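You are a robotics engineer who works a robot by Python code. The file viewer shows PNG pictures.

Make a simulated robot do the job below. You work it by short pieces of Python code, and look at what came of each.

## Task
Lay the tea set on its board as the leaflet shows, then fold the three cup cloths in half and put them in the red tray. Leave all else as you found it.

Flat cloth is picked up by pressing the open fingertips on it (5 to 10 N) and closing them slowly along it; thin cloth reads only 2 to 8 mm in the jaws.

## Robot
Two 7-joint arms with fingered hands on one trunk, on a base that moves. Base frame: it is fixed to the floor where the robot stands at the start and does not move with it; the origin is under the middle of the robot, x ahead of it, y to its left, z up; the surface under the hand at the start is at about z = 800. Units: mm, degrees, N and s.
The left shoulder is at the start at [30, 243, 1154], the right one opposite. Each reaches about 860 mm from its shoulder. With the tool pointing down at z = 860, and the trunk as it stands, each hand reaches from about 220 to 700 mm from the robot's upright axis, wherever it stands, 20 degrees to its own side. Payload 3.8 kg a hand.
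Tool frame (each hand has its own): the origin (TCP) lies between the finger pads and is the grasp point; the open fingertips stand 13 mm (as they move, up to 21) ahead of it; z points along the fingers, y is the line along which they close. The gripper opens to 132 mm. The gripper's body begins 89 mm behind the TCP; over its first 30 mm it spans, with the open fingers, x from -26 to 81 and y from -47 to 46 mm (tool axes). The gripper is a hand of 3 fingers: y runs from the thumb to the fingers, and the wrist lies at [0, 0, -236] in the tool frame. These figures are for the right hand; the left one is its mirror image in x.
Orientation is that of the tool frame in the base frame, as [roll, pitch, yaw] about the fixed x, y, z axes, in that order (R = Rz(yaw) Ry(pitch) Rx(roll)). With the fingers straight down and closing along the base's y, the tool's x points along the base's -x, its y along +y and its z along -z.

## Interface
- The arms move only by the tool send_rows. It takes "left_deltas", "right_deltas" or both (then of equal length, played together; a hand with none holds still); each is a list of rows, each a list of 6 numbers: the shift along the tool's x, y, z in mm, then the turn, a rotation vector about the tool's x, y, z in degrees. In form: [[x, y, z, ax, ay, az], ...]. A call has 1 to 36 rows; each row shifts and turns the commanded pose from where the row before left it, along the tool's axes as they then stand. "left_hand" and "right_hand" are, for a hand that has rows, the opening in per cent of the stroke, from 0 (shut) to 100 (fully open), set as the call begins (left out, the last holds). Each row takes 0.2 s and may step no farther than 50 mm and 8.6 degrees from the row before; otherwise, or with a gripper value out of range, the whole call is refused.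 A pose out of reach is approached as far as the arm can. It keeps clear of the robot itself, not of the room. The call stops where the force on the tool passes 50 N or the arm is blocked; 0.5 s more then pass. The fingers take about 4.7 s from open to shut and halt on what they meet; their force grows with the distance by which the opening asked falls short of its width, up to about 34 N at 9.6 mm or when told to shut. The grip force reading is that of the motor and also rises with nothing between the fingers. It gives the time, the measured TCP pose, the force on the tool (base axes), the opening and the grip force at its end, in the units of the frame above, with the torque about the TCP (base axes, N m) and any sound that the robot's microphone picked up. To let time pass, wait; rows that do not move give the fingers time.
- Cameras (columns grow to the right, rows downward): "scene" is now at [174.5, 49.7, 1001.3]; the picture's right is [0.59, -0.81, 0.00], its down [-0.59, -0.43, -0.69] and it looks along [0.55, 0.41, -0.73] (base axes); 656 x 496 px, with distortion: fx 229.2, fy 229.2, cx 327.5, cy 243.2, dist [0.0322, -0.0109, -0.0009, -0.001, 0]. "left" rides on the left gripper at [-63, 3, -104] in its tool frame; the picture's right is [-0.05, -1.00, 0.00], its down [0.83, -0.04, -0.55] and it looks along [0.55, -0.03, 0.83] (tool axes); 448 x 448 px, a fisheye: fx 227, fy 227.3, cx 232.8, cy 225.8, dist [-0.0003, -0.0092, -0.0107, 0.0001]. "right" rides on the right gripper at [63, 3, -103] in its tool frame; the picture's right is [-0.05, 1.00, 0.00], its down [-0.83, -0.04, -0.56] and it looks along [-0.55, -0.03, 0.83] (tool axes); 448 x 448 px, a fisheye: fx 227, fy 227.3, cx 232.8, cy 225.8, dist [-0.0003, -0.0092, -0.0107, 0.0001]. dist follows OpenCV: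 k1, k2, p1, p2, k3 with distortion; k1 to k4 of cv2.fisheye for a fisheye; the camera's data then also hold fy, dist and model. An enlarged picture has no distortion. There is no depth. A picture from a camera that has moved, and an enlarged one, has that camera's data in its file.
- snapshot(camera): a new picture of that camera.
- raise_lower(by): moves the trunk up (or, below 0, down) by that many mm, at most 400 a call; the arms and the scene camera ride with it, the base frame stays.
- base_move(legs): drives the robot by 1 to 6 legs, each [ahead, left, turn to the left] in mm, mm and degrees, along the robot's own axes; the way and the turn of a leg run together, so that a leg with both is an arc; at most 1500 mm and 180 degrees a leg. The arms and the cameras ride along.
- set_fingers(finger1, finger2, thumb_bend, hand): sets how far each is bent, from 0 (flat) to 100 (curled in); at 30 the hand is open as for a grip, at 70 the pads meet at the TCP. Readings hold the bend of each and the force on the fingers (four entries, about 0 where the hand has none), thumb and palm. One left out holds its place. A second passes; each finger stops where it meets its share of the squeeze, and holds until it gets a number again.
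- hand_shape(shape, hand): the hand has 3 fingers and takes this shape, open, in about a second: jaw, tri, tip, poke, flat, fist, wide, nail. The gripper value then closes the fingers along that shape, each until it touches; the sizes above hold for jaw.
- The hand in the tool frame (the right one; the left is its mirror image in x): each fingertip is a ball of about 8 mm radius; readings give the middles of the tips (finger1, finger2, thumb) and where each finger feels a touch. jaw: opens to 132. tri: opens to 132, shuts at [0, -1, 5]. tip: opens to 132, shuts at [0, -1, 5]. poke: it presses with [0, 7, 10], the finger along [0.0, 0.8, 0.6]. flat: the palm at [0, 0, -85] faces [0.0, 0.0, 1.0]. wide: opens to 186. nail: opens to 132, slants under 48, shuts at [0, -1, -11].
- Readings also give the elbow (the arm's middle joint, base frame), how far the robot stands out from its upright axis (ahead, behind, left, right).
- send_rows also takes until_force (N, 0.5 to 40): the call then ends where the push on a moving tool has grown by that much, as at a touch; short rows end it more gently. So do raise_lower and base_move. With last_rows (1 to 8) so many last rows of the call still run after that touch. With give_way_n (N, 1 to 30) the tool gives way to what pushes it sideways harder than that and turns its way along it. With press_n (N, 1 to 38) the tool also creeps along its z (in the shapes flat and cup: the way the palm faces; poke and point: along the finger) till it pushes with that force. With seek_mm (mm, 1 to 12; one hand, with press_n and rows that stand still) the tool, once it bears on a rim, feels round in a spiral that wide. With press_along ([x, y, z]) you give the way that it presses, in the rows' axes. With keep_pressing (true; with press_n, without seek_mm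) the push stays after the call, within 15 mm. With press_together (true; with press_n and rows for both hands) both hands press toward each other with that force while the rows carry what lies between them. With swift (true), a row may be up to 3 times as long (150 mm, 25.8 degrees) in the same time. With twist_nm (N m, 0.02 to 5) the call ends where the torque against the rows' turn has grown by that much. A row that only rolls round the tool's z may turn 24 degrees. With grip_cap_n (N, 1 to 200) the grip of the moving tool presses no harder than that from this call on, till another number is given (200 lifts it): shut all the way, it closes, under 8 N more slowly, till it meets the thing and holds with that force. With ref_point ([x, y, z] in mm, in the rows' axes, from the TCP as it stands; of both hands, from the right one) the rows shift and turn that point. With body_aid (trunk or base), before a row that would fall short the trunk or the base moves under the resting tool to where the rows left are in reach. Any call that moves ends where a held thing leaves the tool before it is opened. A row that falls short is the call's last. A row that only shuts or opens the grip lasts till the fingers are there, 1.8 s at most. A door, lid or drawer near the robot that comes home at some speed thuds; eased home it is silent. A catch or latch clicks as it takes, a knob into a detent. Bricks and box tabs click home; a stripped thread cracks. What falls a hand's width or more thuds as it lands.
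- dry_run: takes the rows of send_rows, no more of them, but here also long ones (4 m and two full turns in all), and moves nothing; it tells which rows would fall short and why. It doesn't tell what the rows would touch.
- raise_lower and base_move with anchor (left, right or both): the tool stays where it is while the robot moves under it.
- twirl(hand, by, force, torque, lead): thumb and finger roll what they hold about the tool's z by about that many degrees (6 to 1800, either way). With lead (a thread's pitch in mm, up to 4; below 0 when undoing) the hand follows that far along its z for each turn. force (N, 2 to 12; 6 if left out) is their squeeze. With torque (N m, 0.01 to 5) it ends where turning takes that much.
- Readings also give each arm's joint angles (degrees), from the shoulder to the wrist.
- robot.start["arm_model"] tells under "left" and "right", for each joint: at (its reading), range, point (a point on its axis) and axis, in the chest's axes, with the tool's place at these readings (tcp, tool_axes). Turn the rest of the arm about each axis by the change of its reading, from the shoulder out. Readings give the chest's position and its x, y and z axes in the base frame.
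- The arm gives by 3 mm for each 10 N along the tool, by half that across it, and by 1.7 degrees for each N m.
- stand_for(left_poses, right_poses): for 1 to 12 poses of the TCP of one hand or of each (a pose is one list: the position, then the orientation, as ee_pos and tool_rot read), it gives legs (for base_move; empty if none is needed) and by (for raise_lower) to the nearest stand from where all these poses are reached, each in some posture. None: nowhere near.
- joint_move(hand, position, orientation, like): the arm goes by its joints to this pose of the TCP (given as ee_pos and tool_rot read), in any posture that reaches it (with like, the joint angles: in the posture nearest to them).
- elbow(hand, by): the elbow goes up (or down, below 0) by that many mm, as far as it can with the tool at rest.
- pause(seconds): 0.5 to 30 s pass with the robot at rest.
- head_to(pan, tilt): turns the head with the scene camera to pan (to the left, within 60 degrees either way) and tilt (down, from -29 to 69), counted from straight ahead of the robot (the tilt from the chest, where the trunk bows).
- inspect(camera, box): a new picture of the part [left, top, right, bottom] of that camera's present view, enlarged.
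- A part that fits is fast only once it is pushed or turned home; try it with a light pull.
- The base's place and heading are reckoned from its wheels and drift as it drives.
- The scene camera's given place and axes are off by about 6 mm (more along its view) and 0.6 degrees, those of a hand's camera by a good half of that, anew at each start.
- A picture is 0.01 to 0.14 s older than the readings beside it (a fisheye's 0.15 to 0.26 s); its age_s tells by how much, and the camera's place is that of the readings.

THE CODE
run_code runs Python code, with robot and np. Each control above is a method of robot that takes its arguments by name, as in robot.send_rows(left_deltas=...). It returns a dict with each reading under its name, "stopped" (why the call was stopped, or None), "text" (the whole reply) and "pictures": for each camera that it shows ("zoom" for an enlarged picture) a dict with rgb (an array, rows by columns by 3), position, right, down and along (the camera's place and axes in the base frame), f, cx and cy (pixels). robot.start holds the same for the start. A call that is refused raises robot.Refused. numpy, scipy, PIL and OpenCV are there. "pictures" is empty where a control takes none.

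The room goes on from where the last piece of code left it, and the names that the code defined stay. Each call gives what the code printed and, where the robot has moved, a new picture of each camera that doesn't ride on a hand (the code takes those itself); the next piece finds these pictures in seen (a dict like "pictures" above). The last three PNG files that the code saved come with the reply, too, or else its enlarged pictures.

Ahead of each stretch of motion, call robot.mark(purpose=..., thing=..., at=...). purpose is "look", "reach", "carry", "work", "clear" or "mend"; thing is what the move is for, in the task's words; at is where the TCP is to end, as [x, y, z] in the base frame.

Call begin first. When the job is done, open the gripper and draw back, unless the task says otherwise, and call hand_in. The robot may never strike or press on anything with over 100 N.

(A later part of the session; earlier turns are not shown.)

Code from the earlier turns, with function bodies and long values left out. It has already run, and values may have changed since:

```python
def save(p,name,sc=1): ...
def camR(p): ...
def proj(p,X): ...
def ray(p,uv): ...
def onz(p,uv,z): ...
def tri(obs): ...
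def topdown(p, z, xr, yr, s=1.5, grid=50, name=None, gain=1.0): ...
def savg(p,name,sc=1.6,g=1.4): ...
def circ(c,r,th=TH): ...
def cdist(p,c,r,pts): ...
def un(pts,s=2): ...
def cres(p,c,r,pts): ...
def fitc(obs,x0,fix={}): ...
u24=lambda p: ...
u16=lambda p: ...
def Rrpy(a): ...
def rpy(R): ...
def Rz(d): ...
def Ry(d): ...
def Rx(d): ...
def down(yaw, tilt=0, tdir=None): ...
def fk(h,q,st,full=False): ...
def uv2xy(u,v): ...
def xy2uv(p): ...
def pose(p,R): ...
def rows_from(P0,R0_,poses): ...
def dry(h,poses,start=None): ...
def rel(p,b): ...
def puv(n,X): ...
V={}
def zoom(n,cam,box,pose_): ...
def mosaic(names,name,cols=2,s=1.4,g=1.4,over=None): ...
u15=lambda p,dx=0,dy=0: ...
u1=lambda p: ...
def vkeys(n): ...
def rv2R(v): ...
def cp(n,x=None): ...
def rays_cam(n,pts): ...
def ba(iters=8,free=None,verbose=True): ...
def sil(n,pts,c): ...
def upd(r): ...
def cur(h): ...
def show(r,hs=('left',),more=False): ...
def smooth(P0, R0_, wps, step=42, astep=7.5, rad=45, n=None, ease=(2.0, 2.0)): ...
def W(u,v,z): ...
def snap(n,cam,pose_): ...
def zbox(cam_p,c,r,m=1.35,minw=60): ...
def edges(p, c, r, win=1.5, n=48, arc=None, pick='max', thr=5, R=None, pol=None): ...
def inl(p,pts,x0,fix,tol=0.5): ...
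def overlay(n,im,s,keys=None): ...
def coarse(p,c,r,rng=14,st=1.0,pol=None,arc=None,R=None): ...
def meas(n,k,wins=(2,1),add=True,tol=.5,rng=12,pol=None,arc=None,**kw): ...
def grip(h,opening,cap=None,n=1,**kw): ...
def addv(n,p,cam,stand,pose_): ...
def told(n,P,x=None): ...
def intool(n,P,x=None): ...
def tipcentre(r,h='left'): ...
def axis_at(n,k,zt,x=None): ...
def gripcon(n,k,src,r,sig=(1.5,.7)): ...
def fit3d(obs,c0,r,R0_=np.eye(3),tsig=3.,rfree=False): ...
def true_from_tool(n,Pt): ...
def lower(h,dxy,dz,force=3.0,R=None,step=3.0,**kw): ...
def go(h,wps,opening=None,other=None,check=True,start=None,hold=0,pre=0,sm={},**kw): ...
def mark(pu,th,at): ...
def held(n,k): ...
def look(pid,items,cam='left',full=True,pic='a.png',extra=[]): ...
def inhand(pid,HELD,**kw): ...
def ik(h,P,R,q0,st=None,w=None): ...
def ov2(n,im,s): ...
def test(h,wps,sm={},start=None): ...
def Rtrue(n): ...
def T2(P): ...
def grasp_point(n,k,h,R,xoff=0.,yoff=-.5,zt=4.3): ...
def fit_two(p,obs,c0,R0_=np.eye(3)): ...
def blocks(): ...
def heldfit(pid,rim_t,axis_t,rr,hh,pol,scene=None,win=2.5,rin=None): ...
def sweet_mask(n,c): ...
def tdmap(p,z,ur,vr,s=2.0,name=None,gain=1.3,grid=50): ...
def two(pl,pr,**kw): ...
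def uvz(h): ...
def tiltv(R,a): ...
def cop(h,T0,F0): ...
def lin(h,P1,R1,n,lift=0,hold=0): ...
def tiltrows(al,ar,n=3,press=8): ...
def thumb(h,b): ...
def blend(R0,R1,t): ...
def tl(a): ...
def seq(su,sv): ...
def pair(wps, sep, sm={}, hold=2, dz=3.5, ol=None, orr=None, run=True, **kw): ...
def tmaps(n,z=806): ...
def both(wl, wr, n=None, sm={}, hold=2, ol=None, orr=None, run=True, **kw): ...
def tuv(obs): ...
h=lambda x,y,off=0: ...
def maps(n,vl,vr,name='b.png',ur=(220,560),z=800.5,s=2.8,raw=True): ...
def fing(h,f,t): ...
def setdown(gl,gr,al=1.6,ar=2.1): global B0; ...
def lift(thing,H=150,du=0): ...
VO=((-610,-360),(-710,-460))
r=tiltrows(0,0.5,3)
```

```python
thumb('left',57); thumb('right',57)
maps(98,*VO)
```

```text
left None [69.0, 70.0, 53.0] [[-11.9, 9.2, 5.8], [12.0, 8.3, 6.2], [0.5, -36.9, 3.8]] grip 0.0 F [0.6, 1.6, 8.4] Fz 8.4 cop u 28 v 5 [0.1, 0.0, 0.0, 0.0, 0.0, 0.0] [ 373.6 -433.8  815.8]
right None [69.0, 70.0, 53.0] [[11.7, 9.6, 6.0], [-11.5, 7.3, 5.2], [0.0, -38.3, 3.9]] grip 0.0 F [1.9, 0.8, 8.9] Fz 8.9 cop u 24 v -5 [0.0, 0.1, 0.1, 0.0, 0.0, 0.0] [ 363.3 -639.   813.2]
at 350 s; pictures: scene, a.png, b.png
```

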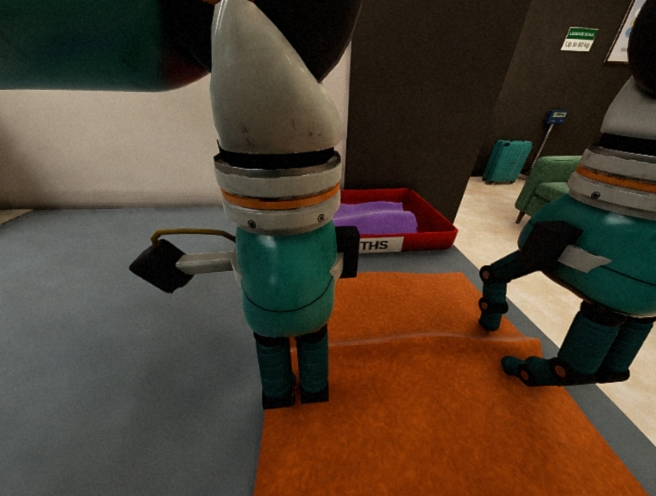

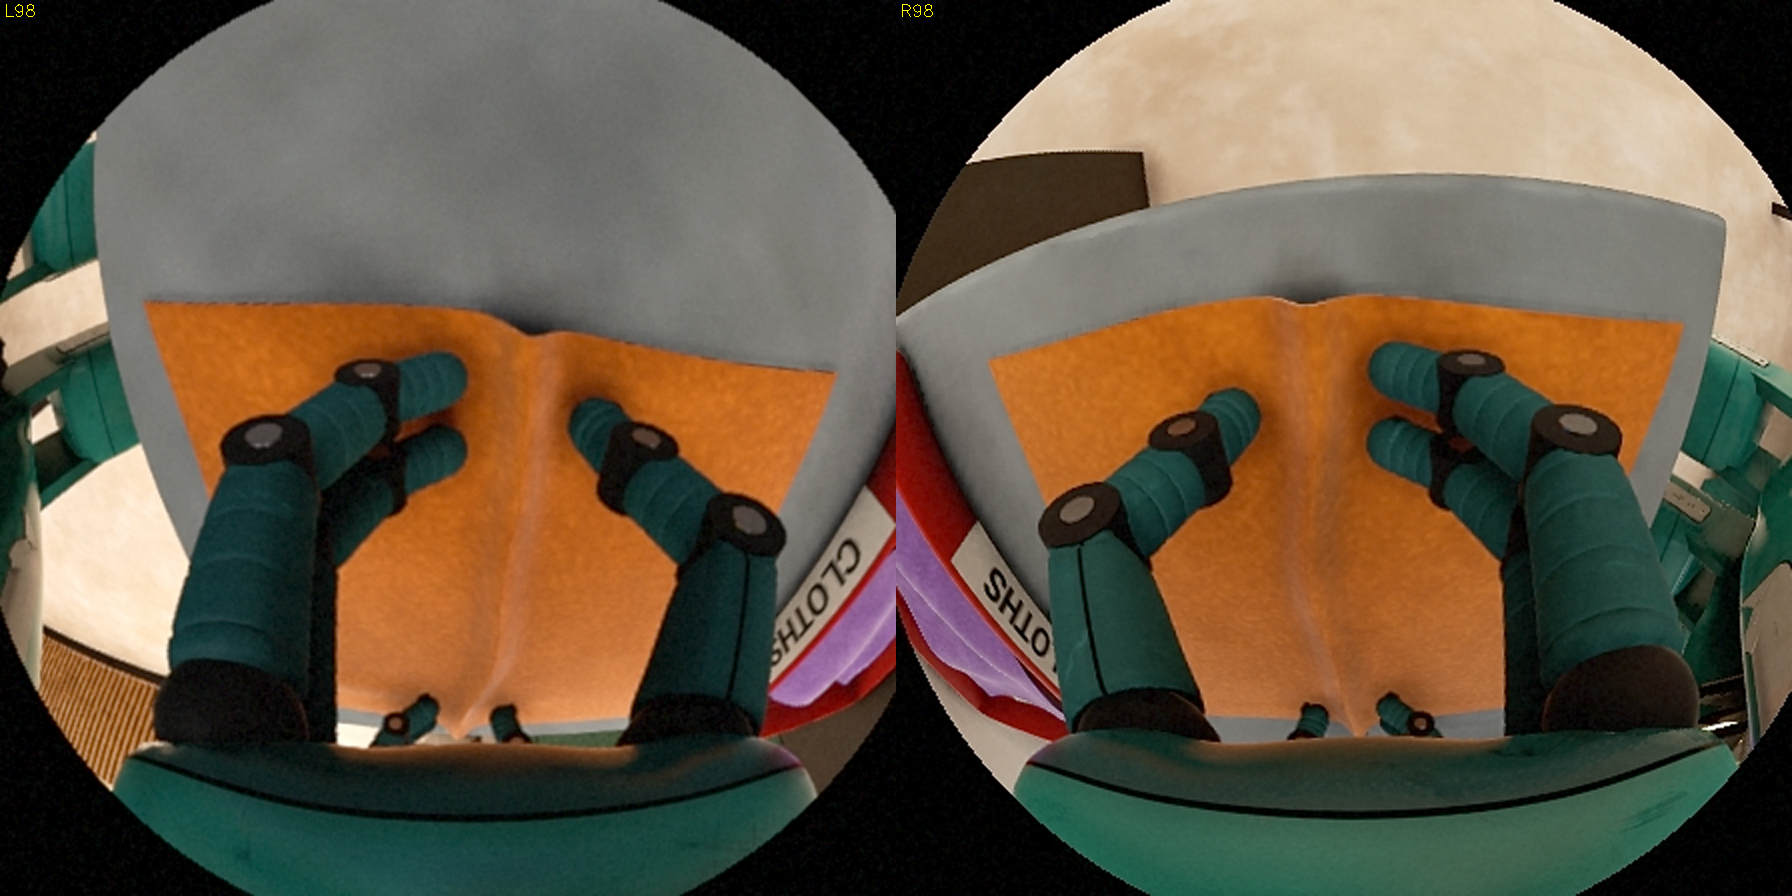

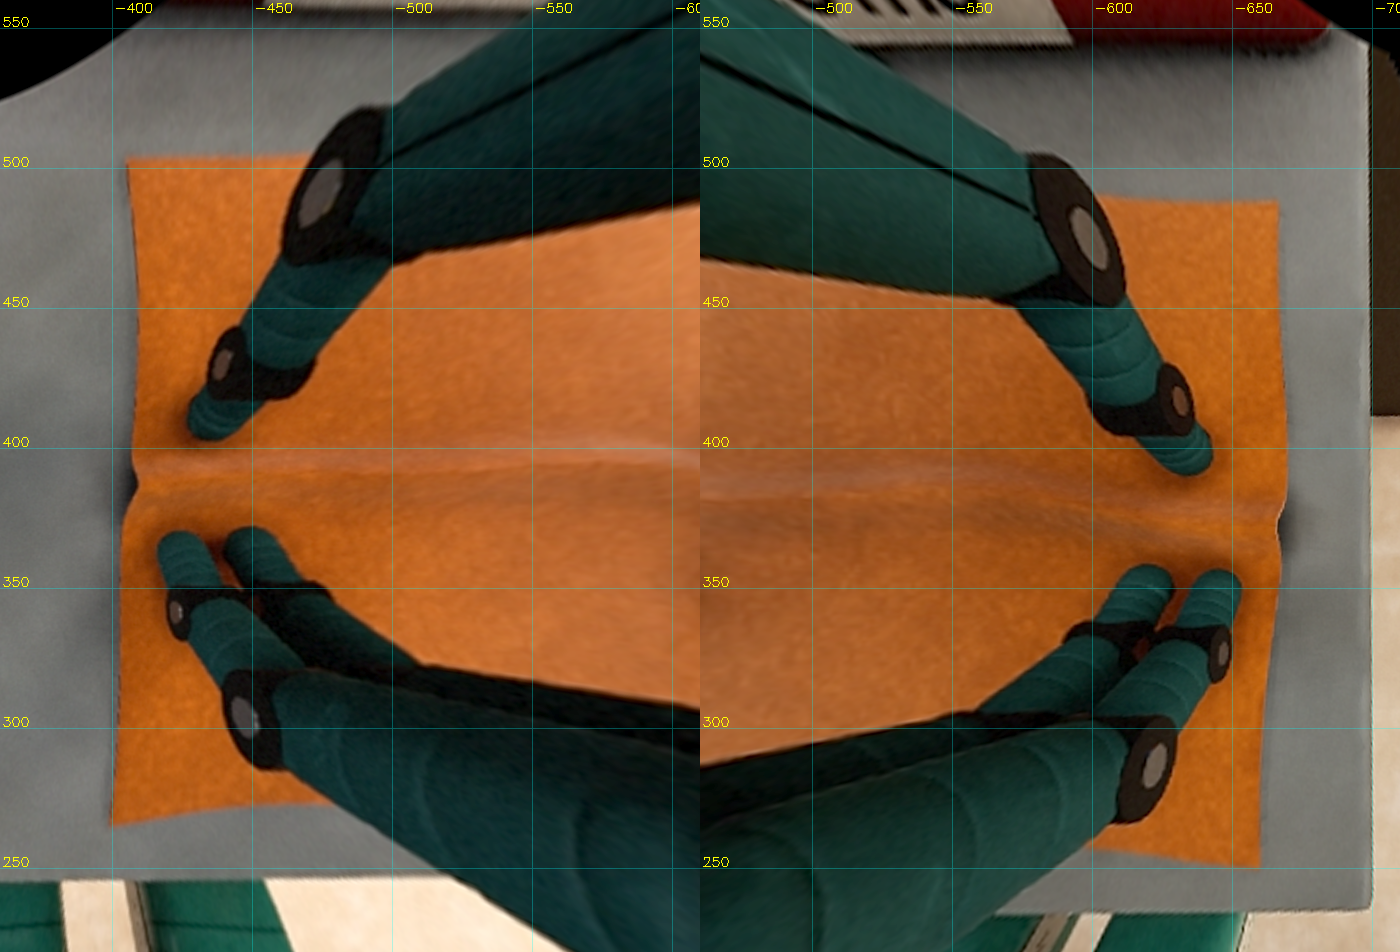

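```python
fing('left',72,78); fing('right',72,78)
maps(99,*VO)
```

```text
left None [71.0, 71.0, 69.0] [[-12.2, 7.4, 2.3], [11.7, 7.1, 4.0], [-0.9, -6.2, 1.7]] F [2.4, 0.3, 3.8] [ 374.3 -433.8  813.9]
right None [70.0, 71.0, 69.0] [[12.4, 7.8, 4.1], [-11.8, 6.7, 3.7], [-0.5, -6.9, 2.8]] F [2.8, 1.9, 3.8] [ 363.2 -638.9  811.8]
at 351 s; pictures: scene, a.png, b.png
```

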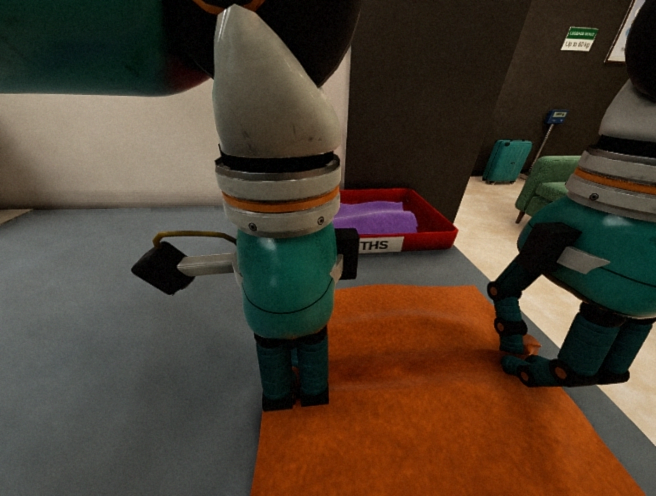

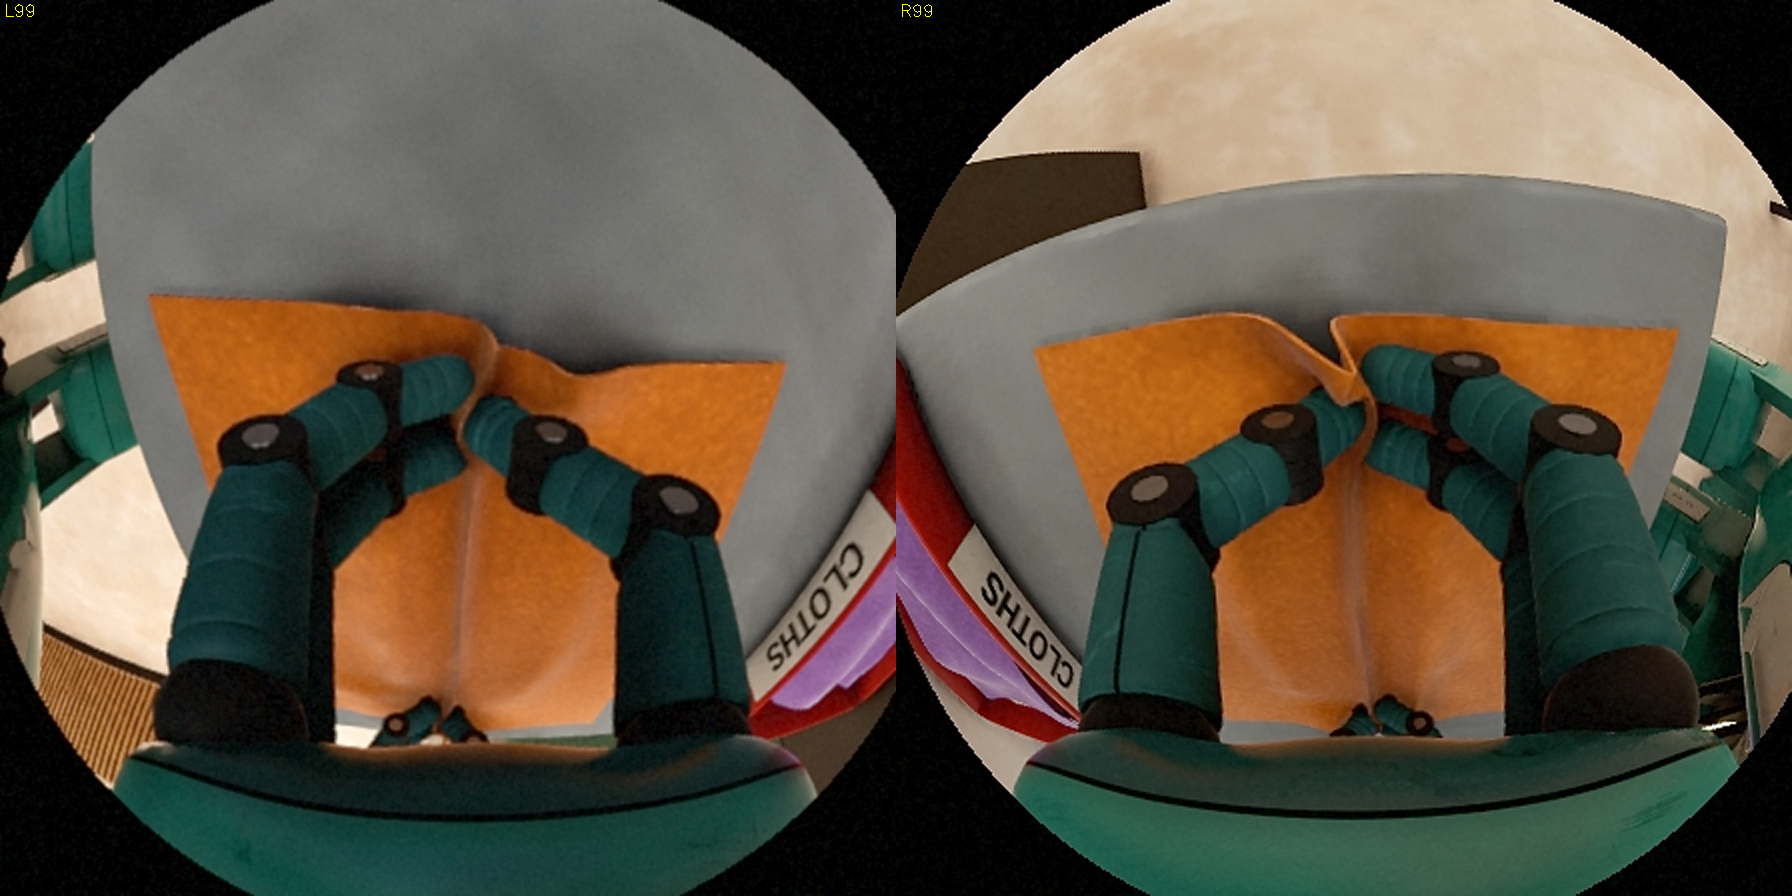

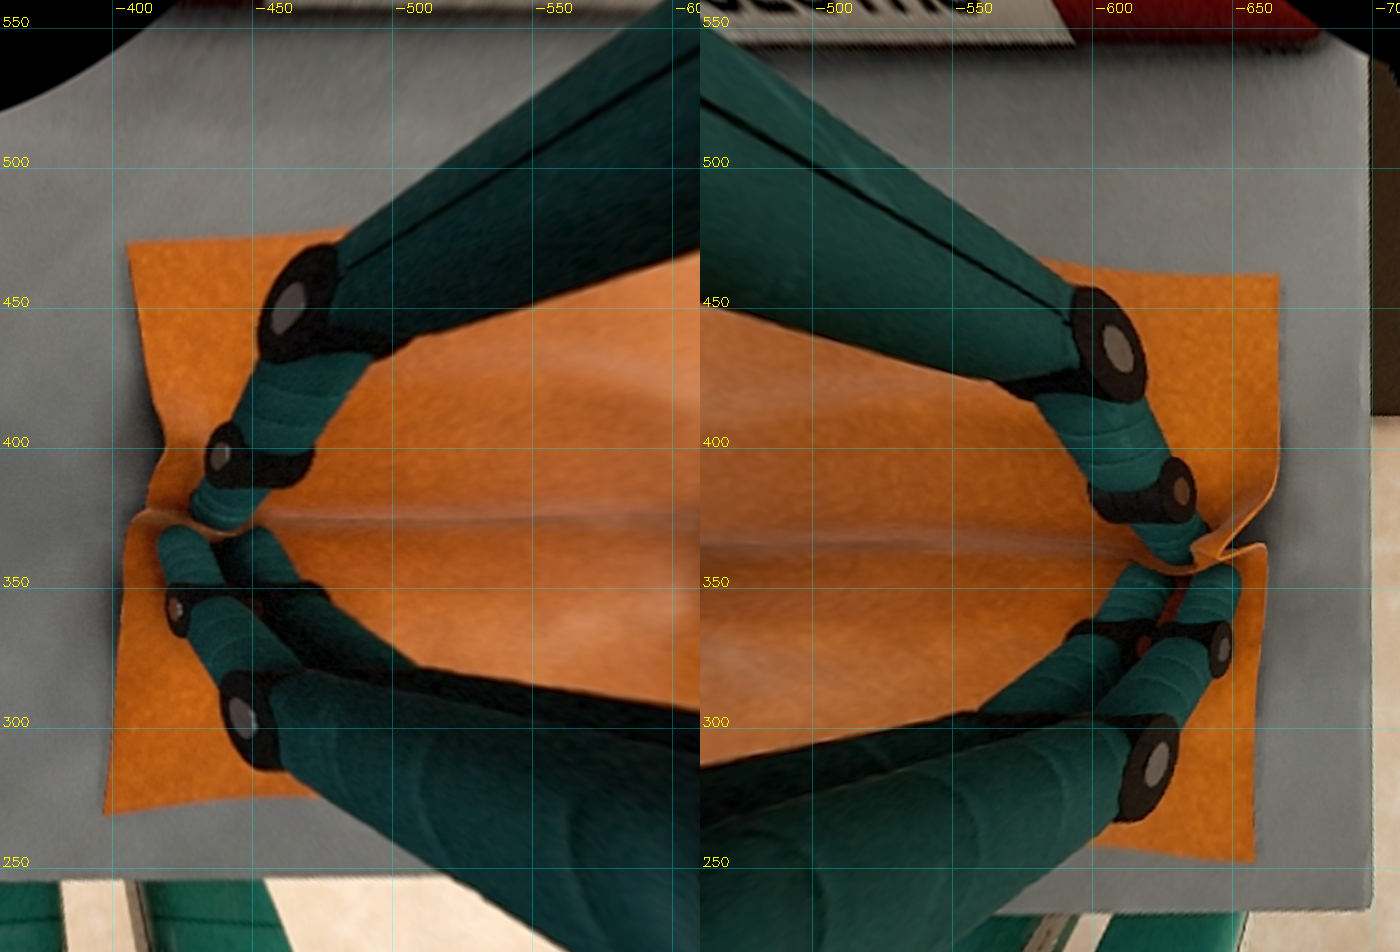

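```python
r=lift('orange cup cloth',150,10)
snap('L100','left','l100'); snap('R100','right','r100'); mosaic(['L100','R100'],'a.png',s=2.0,g=1.3)
snap('S100','scene','s73'); savg(V['S100']['p'],'c.png',2.0,g=1.4)
```

```text
t 354.6 stopped None  ["left joints allow a turn about the tool's z of: [270.0, -70.0]", "right joints allow a turn about the tool's z of: [270.0, -70.0]"]
  left [486.6, -308.7, 962.2] [179.7, 0.3, -73.3] F [0.2, -0.3, 0.3] T [-0.08, -0.03, 0.01] open 2.9 grip 0.0
    q [95.6, 35.9, -63.6, 119.1, -88.7, 98.4, 103.0] ff [0.0, 0.0, 0.0, 0.0, 0.0, 0.1] tips [[-12.3, 9.7, 3.3], [11.8, 8.4, 4.0], [0.7, -4.6, 1.1]] elb [439.0, -17.9, 1155.1]
  right [545.1, -504.3, 959.3] [179.6, -0.2, -73.2] F [-0.5, 1.5, -0.1] T [-0.13, -0.05, -0.01] open 4.3 grip 0.1
    q [85.4, 75.4, -60.4, 136.1, 96.5, -90.3, -99.9] ff [0.0, 0.1, 0.1, 0.0, 0.0, 0.1] tips [[11.2, 10.4, 4.3], [-12.5, 9.2, 5.1], [-0.7, -5.5, 2.0]] elb [553.0, -802.1, 1193.0]
[ 378.1 -434.9  962.2] [ 378.3 -639.   959.3]
at 356 s; pictures: scene, a.png, c.png
```

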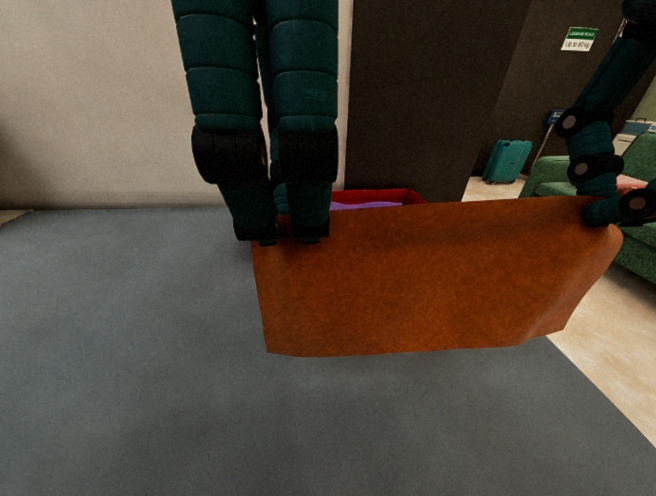

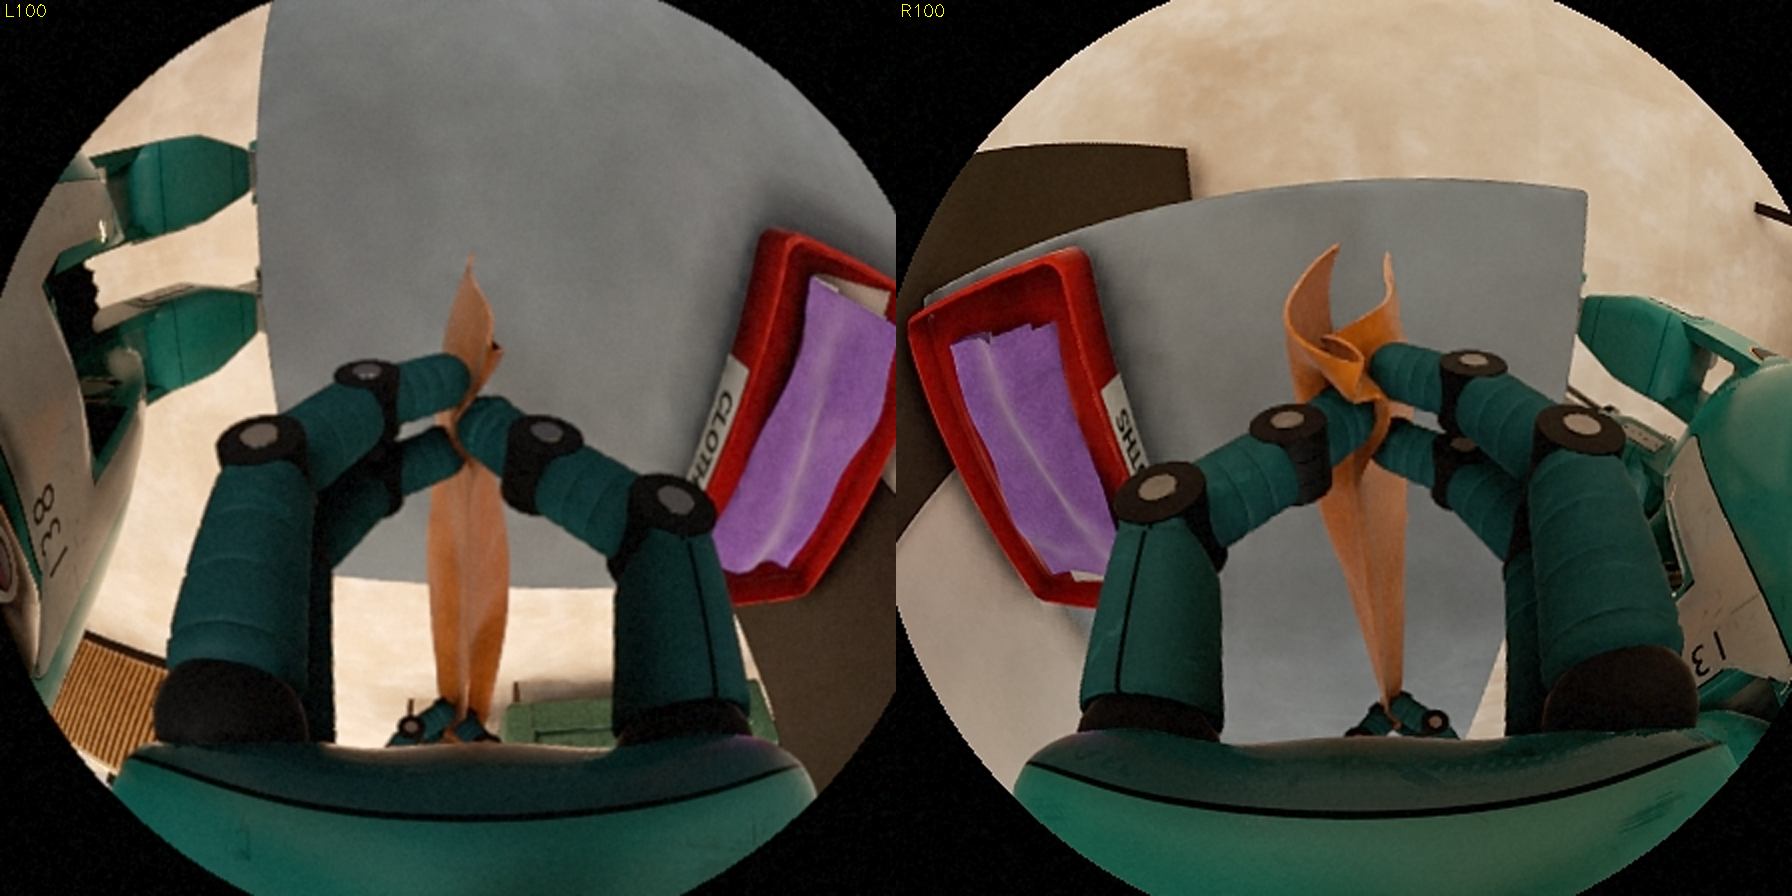

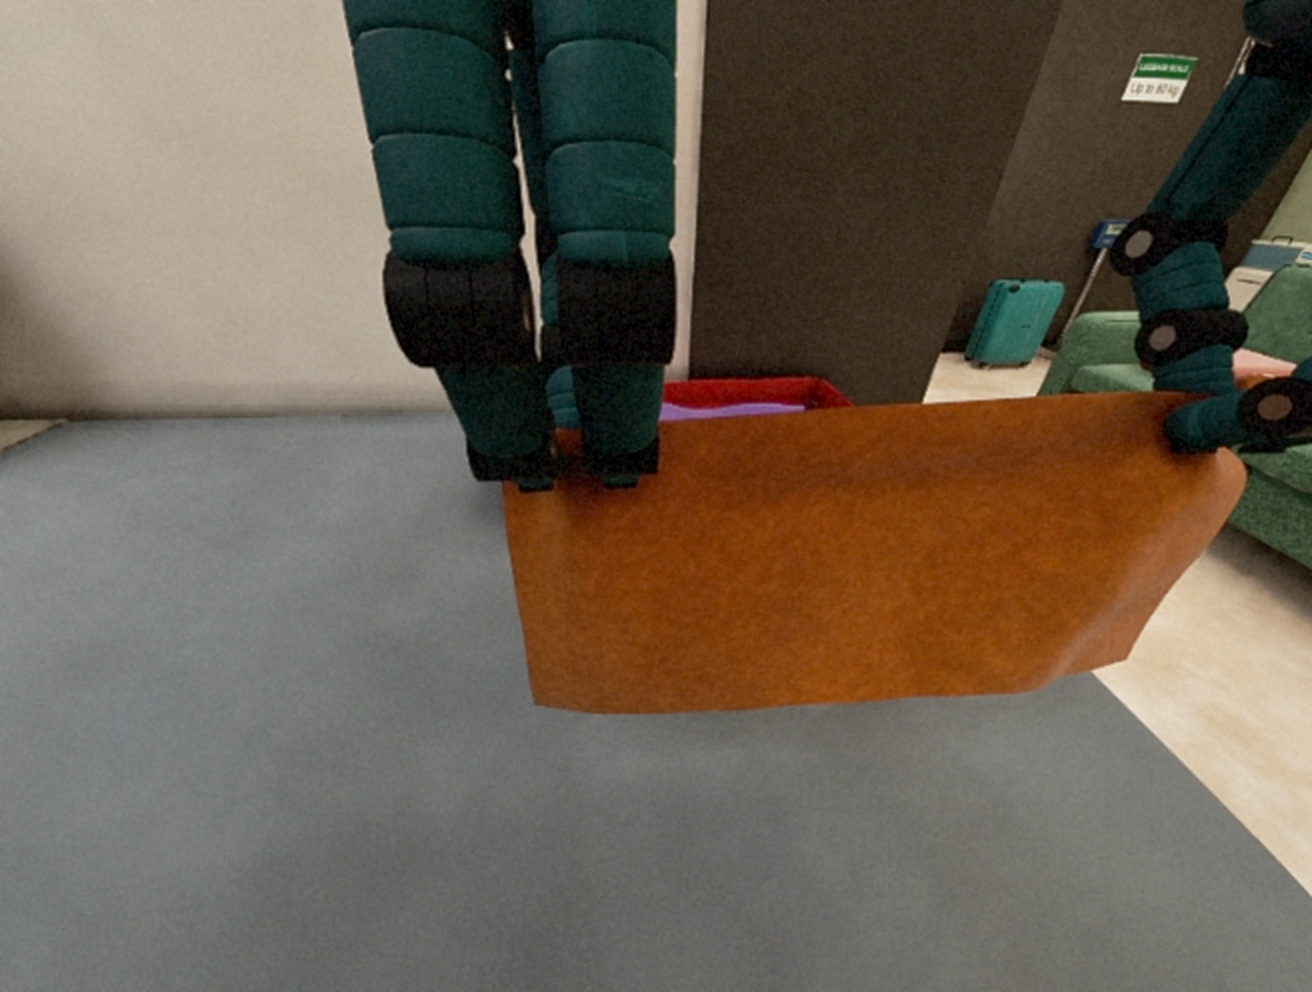

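```python
VM=-521
mark('carry','orange cup cloth',W(688,VM-102,844))
r=pair([(430,-528,959,4),(480,VM,950,10),(528,VM,937,13),(585,VM,915,16),(618,VM,896,17),(658,VM,866,18),(688,VM,846,18)],204,sm=dict(step=14.5,rad=25,ease=(2.5,3.5)),hold=2)
tmaps(101)
```

```text
t 361.6 stopped None  ["left joints allow a turn about the tool's z of: [230.0, -120.0]", "right joints allow a turn about the tool's z of: [360.0, -40.0]"]
  left [778.8, -205.8, 849.1] [-161.9, -0.2, -73.5] F [-0.1, -0.4, 0.2] T [-0.03, -0.02, 0.0] open 2.9 grip 0.1
    q [91.9, 24.7, -72.2, 60.2, -113.8, 73.8, 57.0] ff [0.1, 0.0, 0.0, 0.1, 0.1, 0.0] tips [[-12.3, 9.7, 3.3], [11.8, 8.4, 4.0], [0.1, -3.4, 1.2]] elb [456.1, -69.0, 1107.9]
  right [837.4, -400.4, 844.0] [-161.9, -0.1, -73.3] F [-0.5, 1.2, 0.1] T [-0.15, -0.04, -0.07] open 3.6 grip 0.0
    q [83.8, 46.4, -69.3, 74.5, 68.4, -70.7, -131.9] ff [0.0, 0.0, 0.0, 0.0, 0.1, 0.1] tips [[11.2, 10.4, 4.3], [-12.5, 9.2, 5.1], [-0.3, -3.9, 1.9]] elb [602.0, -666.9, 1108.0]
29 rows [ 687.5 -419.7  849.1] [ 688.1 -622.9  844. ]
at 362 s; pictures: scene, a.png, b.png, c.png
```

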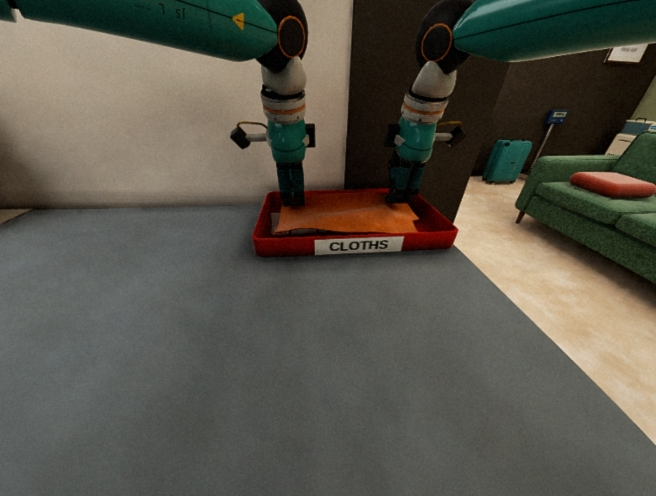

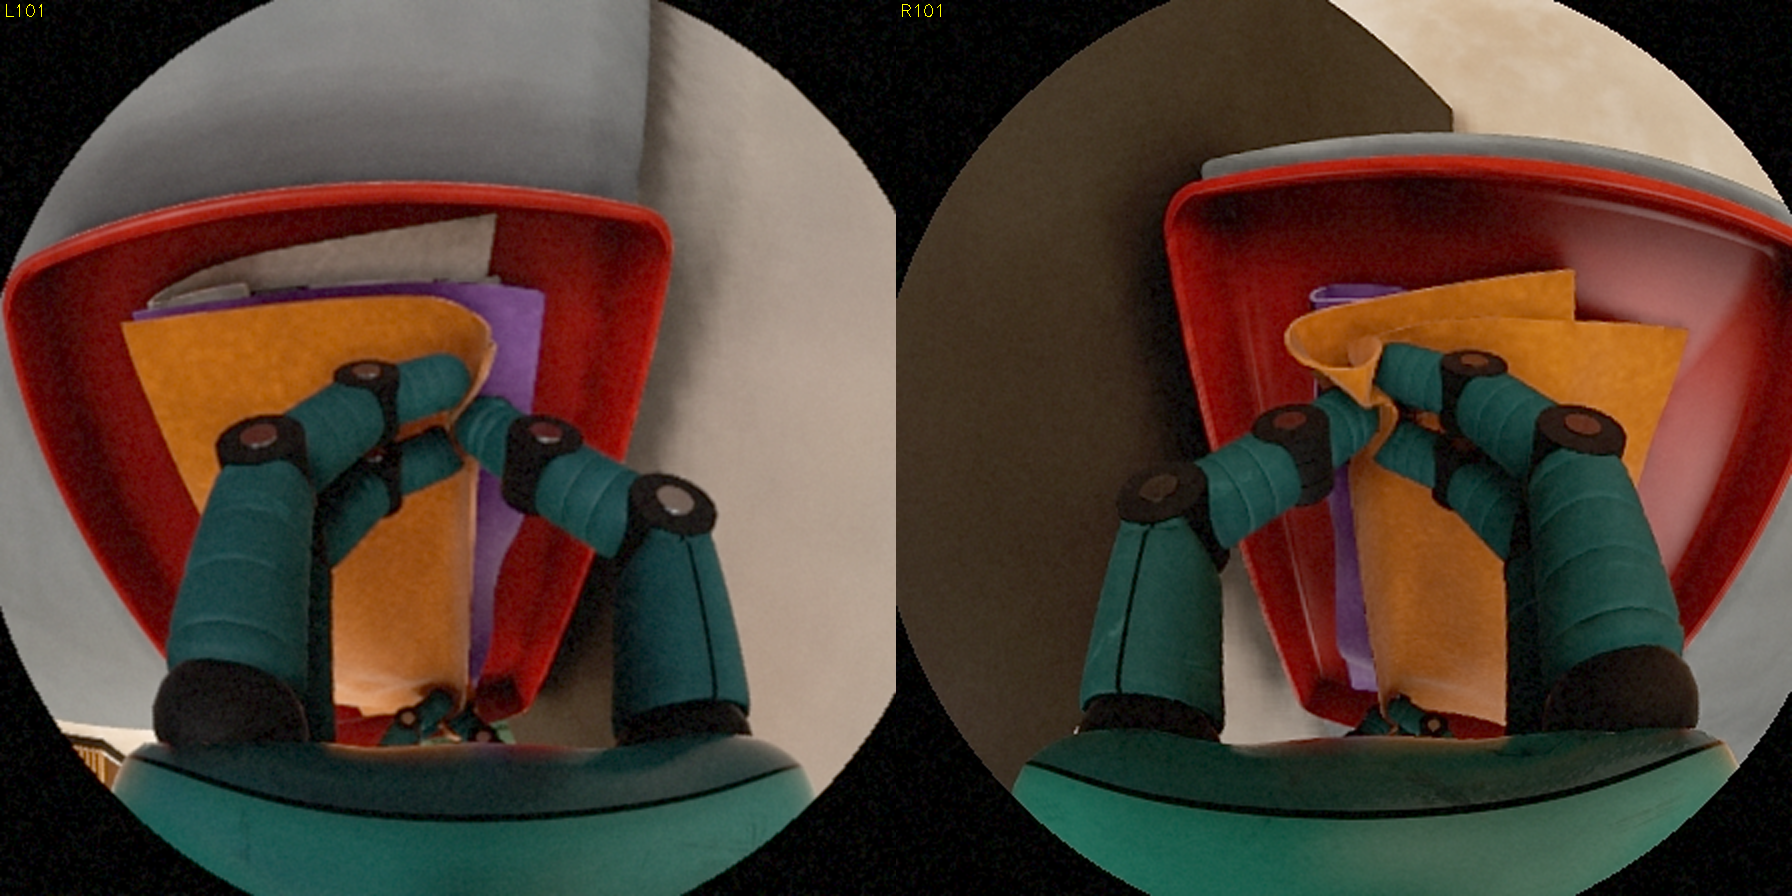

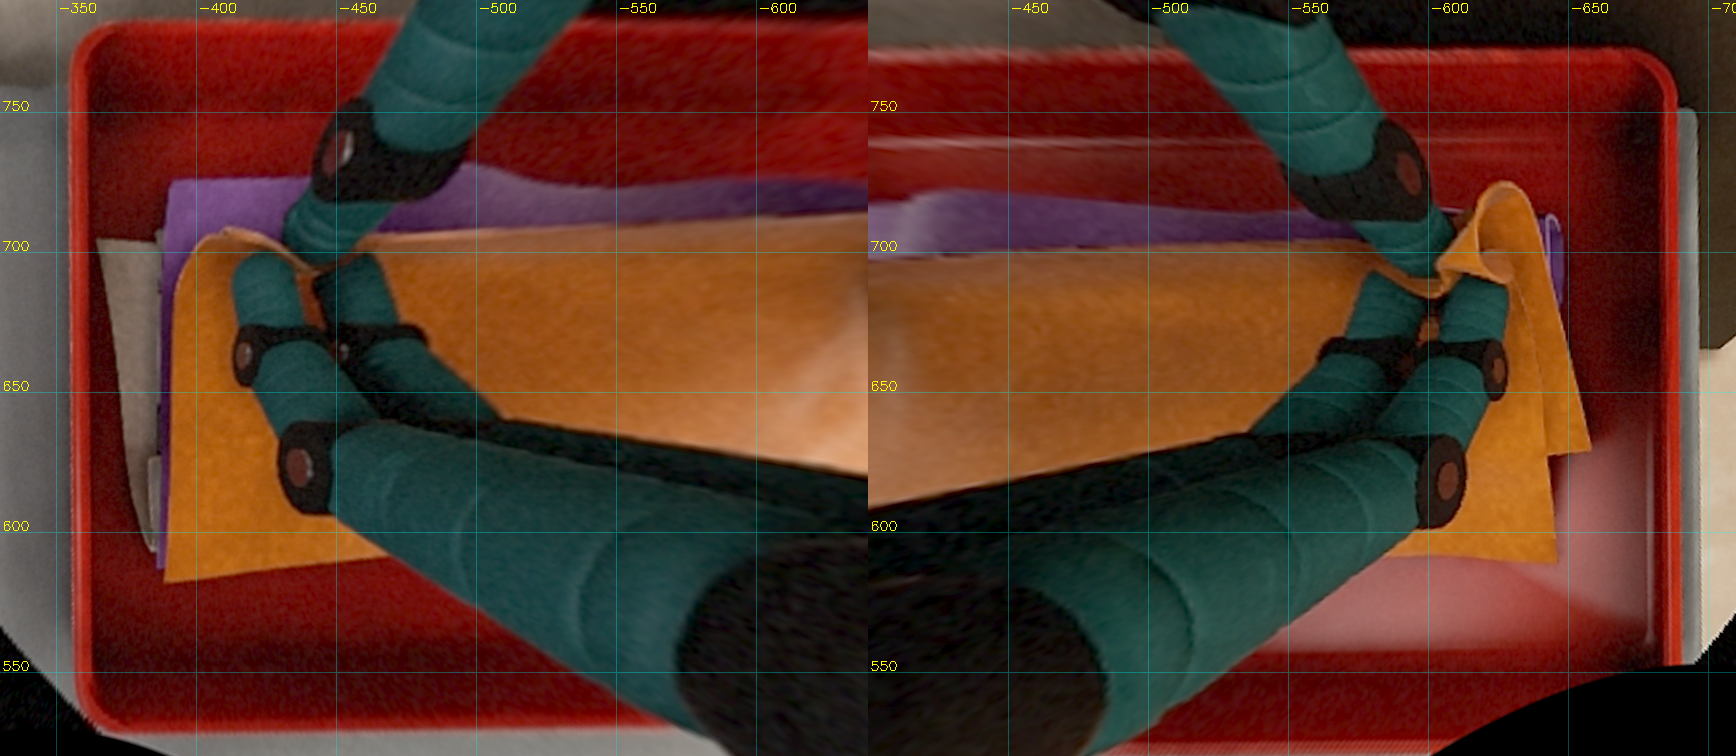

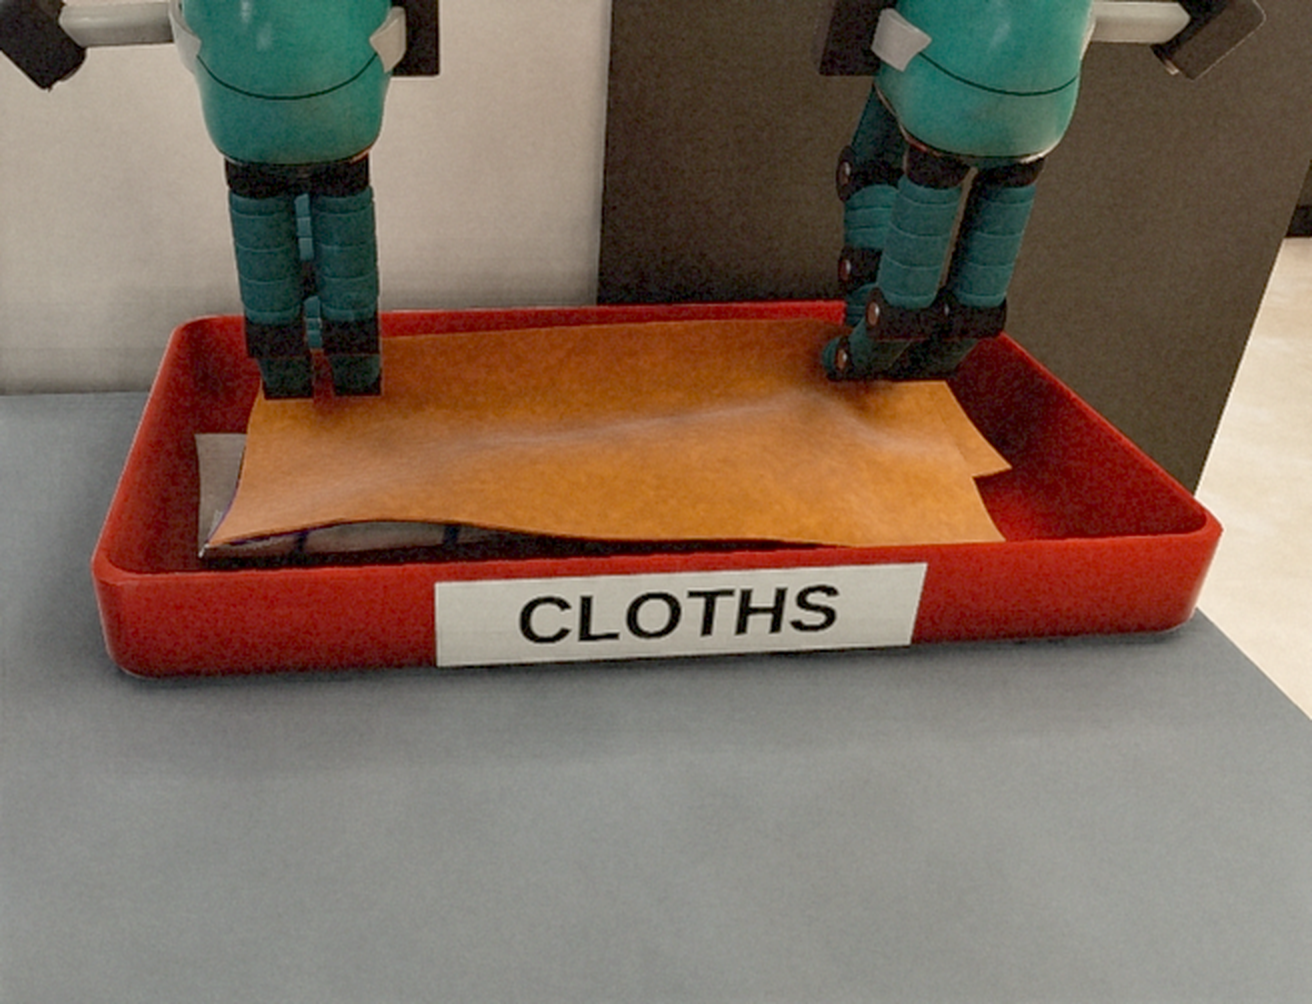

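```python
mark('work','orange cup cloth',W(704,-623,838))
r=both([(694,-420.5,846,18)],[(704,-623,838,16)],n=5,sm=dict(rad=2,ease=(1.2,1.2)),hold=2)
tmaps(102)
```

```text
t 363.1 stopped None  ["left joints allow a turn about the tool's z of: [230.0, -120.0]", "right joints allow a turn about the tool's z of: [360.0, -30.0]"]
  left [786.1, -204.3, 845.9] [-161.9, -0.2, -73.5] F [-0.2, -0.4, 0.0] T [-0.02, -0.04, 0.01] open 2.9 grip 0.1
    q [92.1, 23.2, -72.2, 56.7, -113.5, 72.9, 55.1] ff [0.0, 0.1, 0.0, 0.0, 0.0, 0.0] tips [[-12.3, 9.7, 3.3], [11.8, 8.4, 4.0], [0.1, -3.4, 1.2]] elb [457.8, -77.0, 1107.1]
  right [852.2, -396.1, 837.9] [-164.2, 0.3, -73.7] F [-0.6, 0.9, -0.1] T [-0.1, -0.06, -0.04] open 3.6 grip 0.0
    q [84.8, 42.4, -68.9, 65.4, 71.2, -71.0, -137.3] ff [0.0, 0.0, 0.0, 0.0, 0.1, 0.0] tips [[11.2, 10.4, 4.3], [-12.5, 9.2, 5.1], [-0.3, -3.9, 1.9]] elb [604.1, -644.9, 1105.1]
7 rows [ 695.  -420.4  845.9] [ 703.5 -623.1  837.9]
at 363 s; pictures: scene, a.png, b.png, c.png
```

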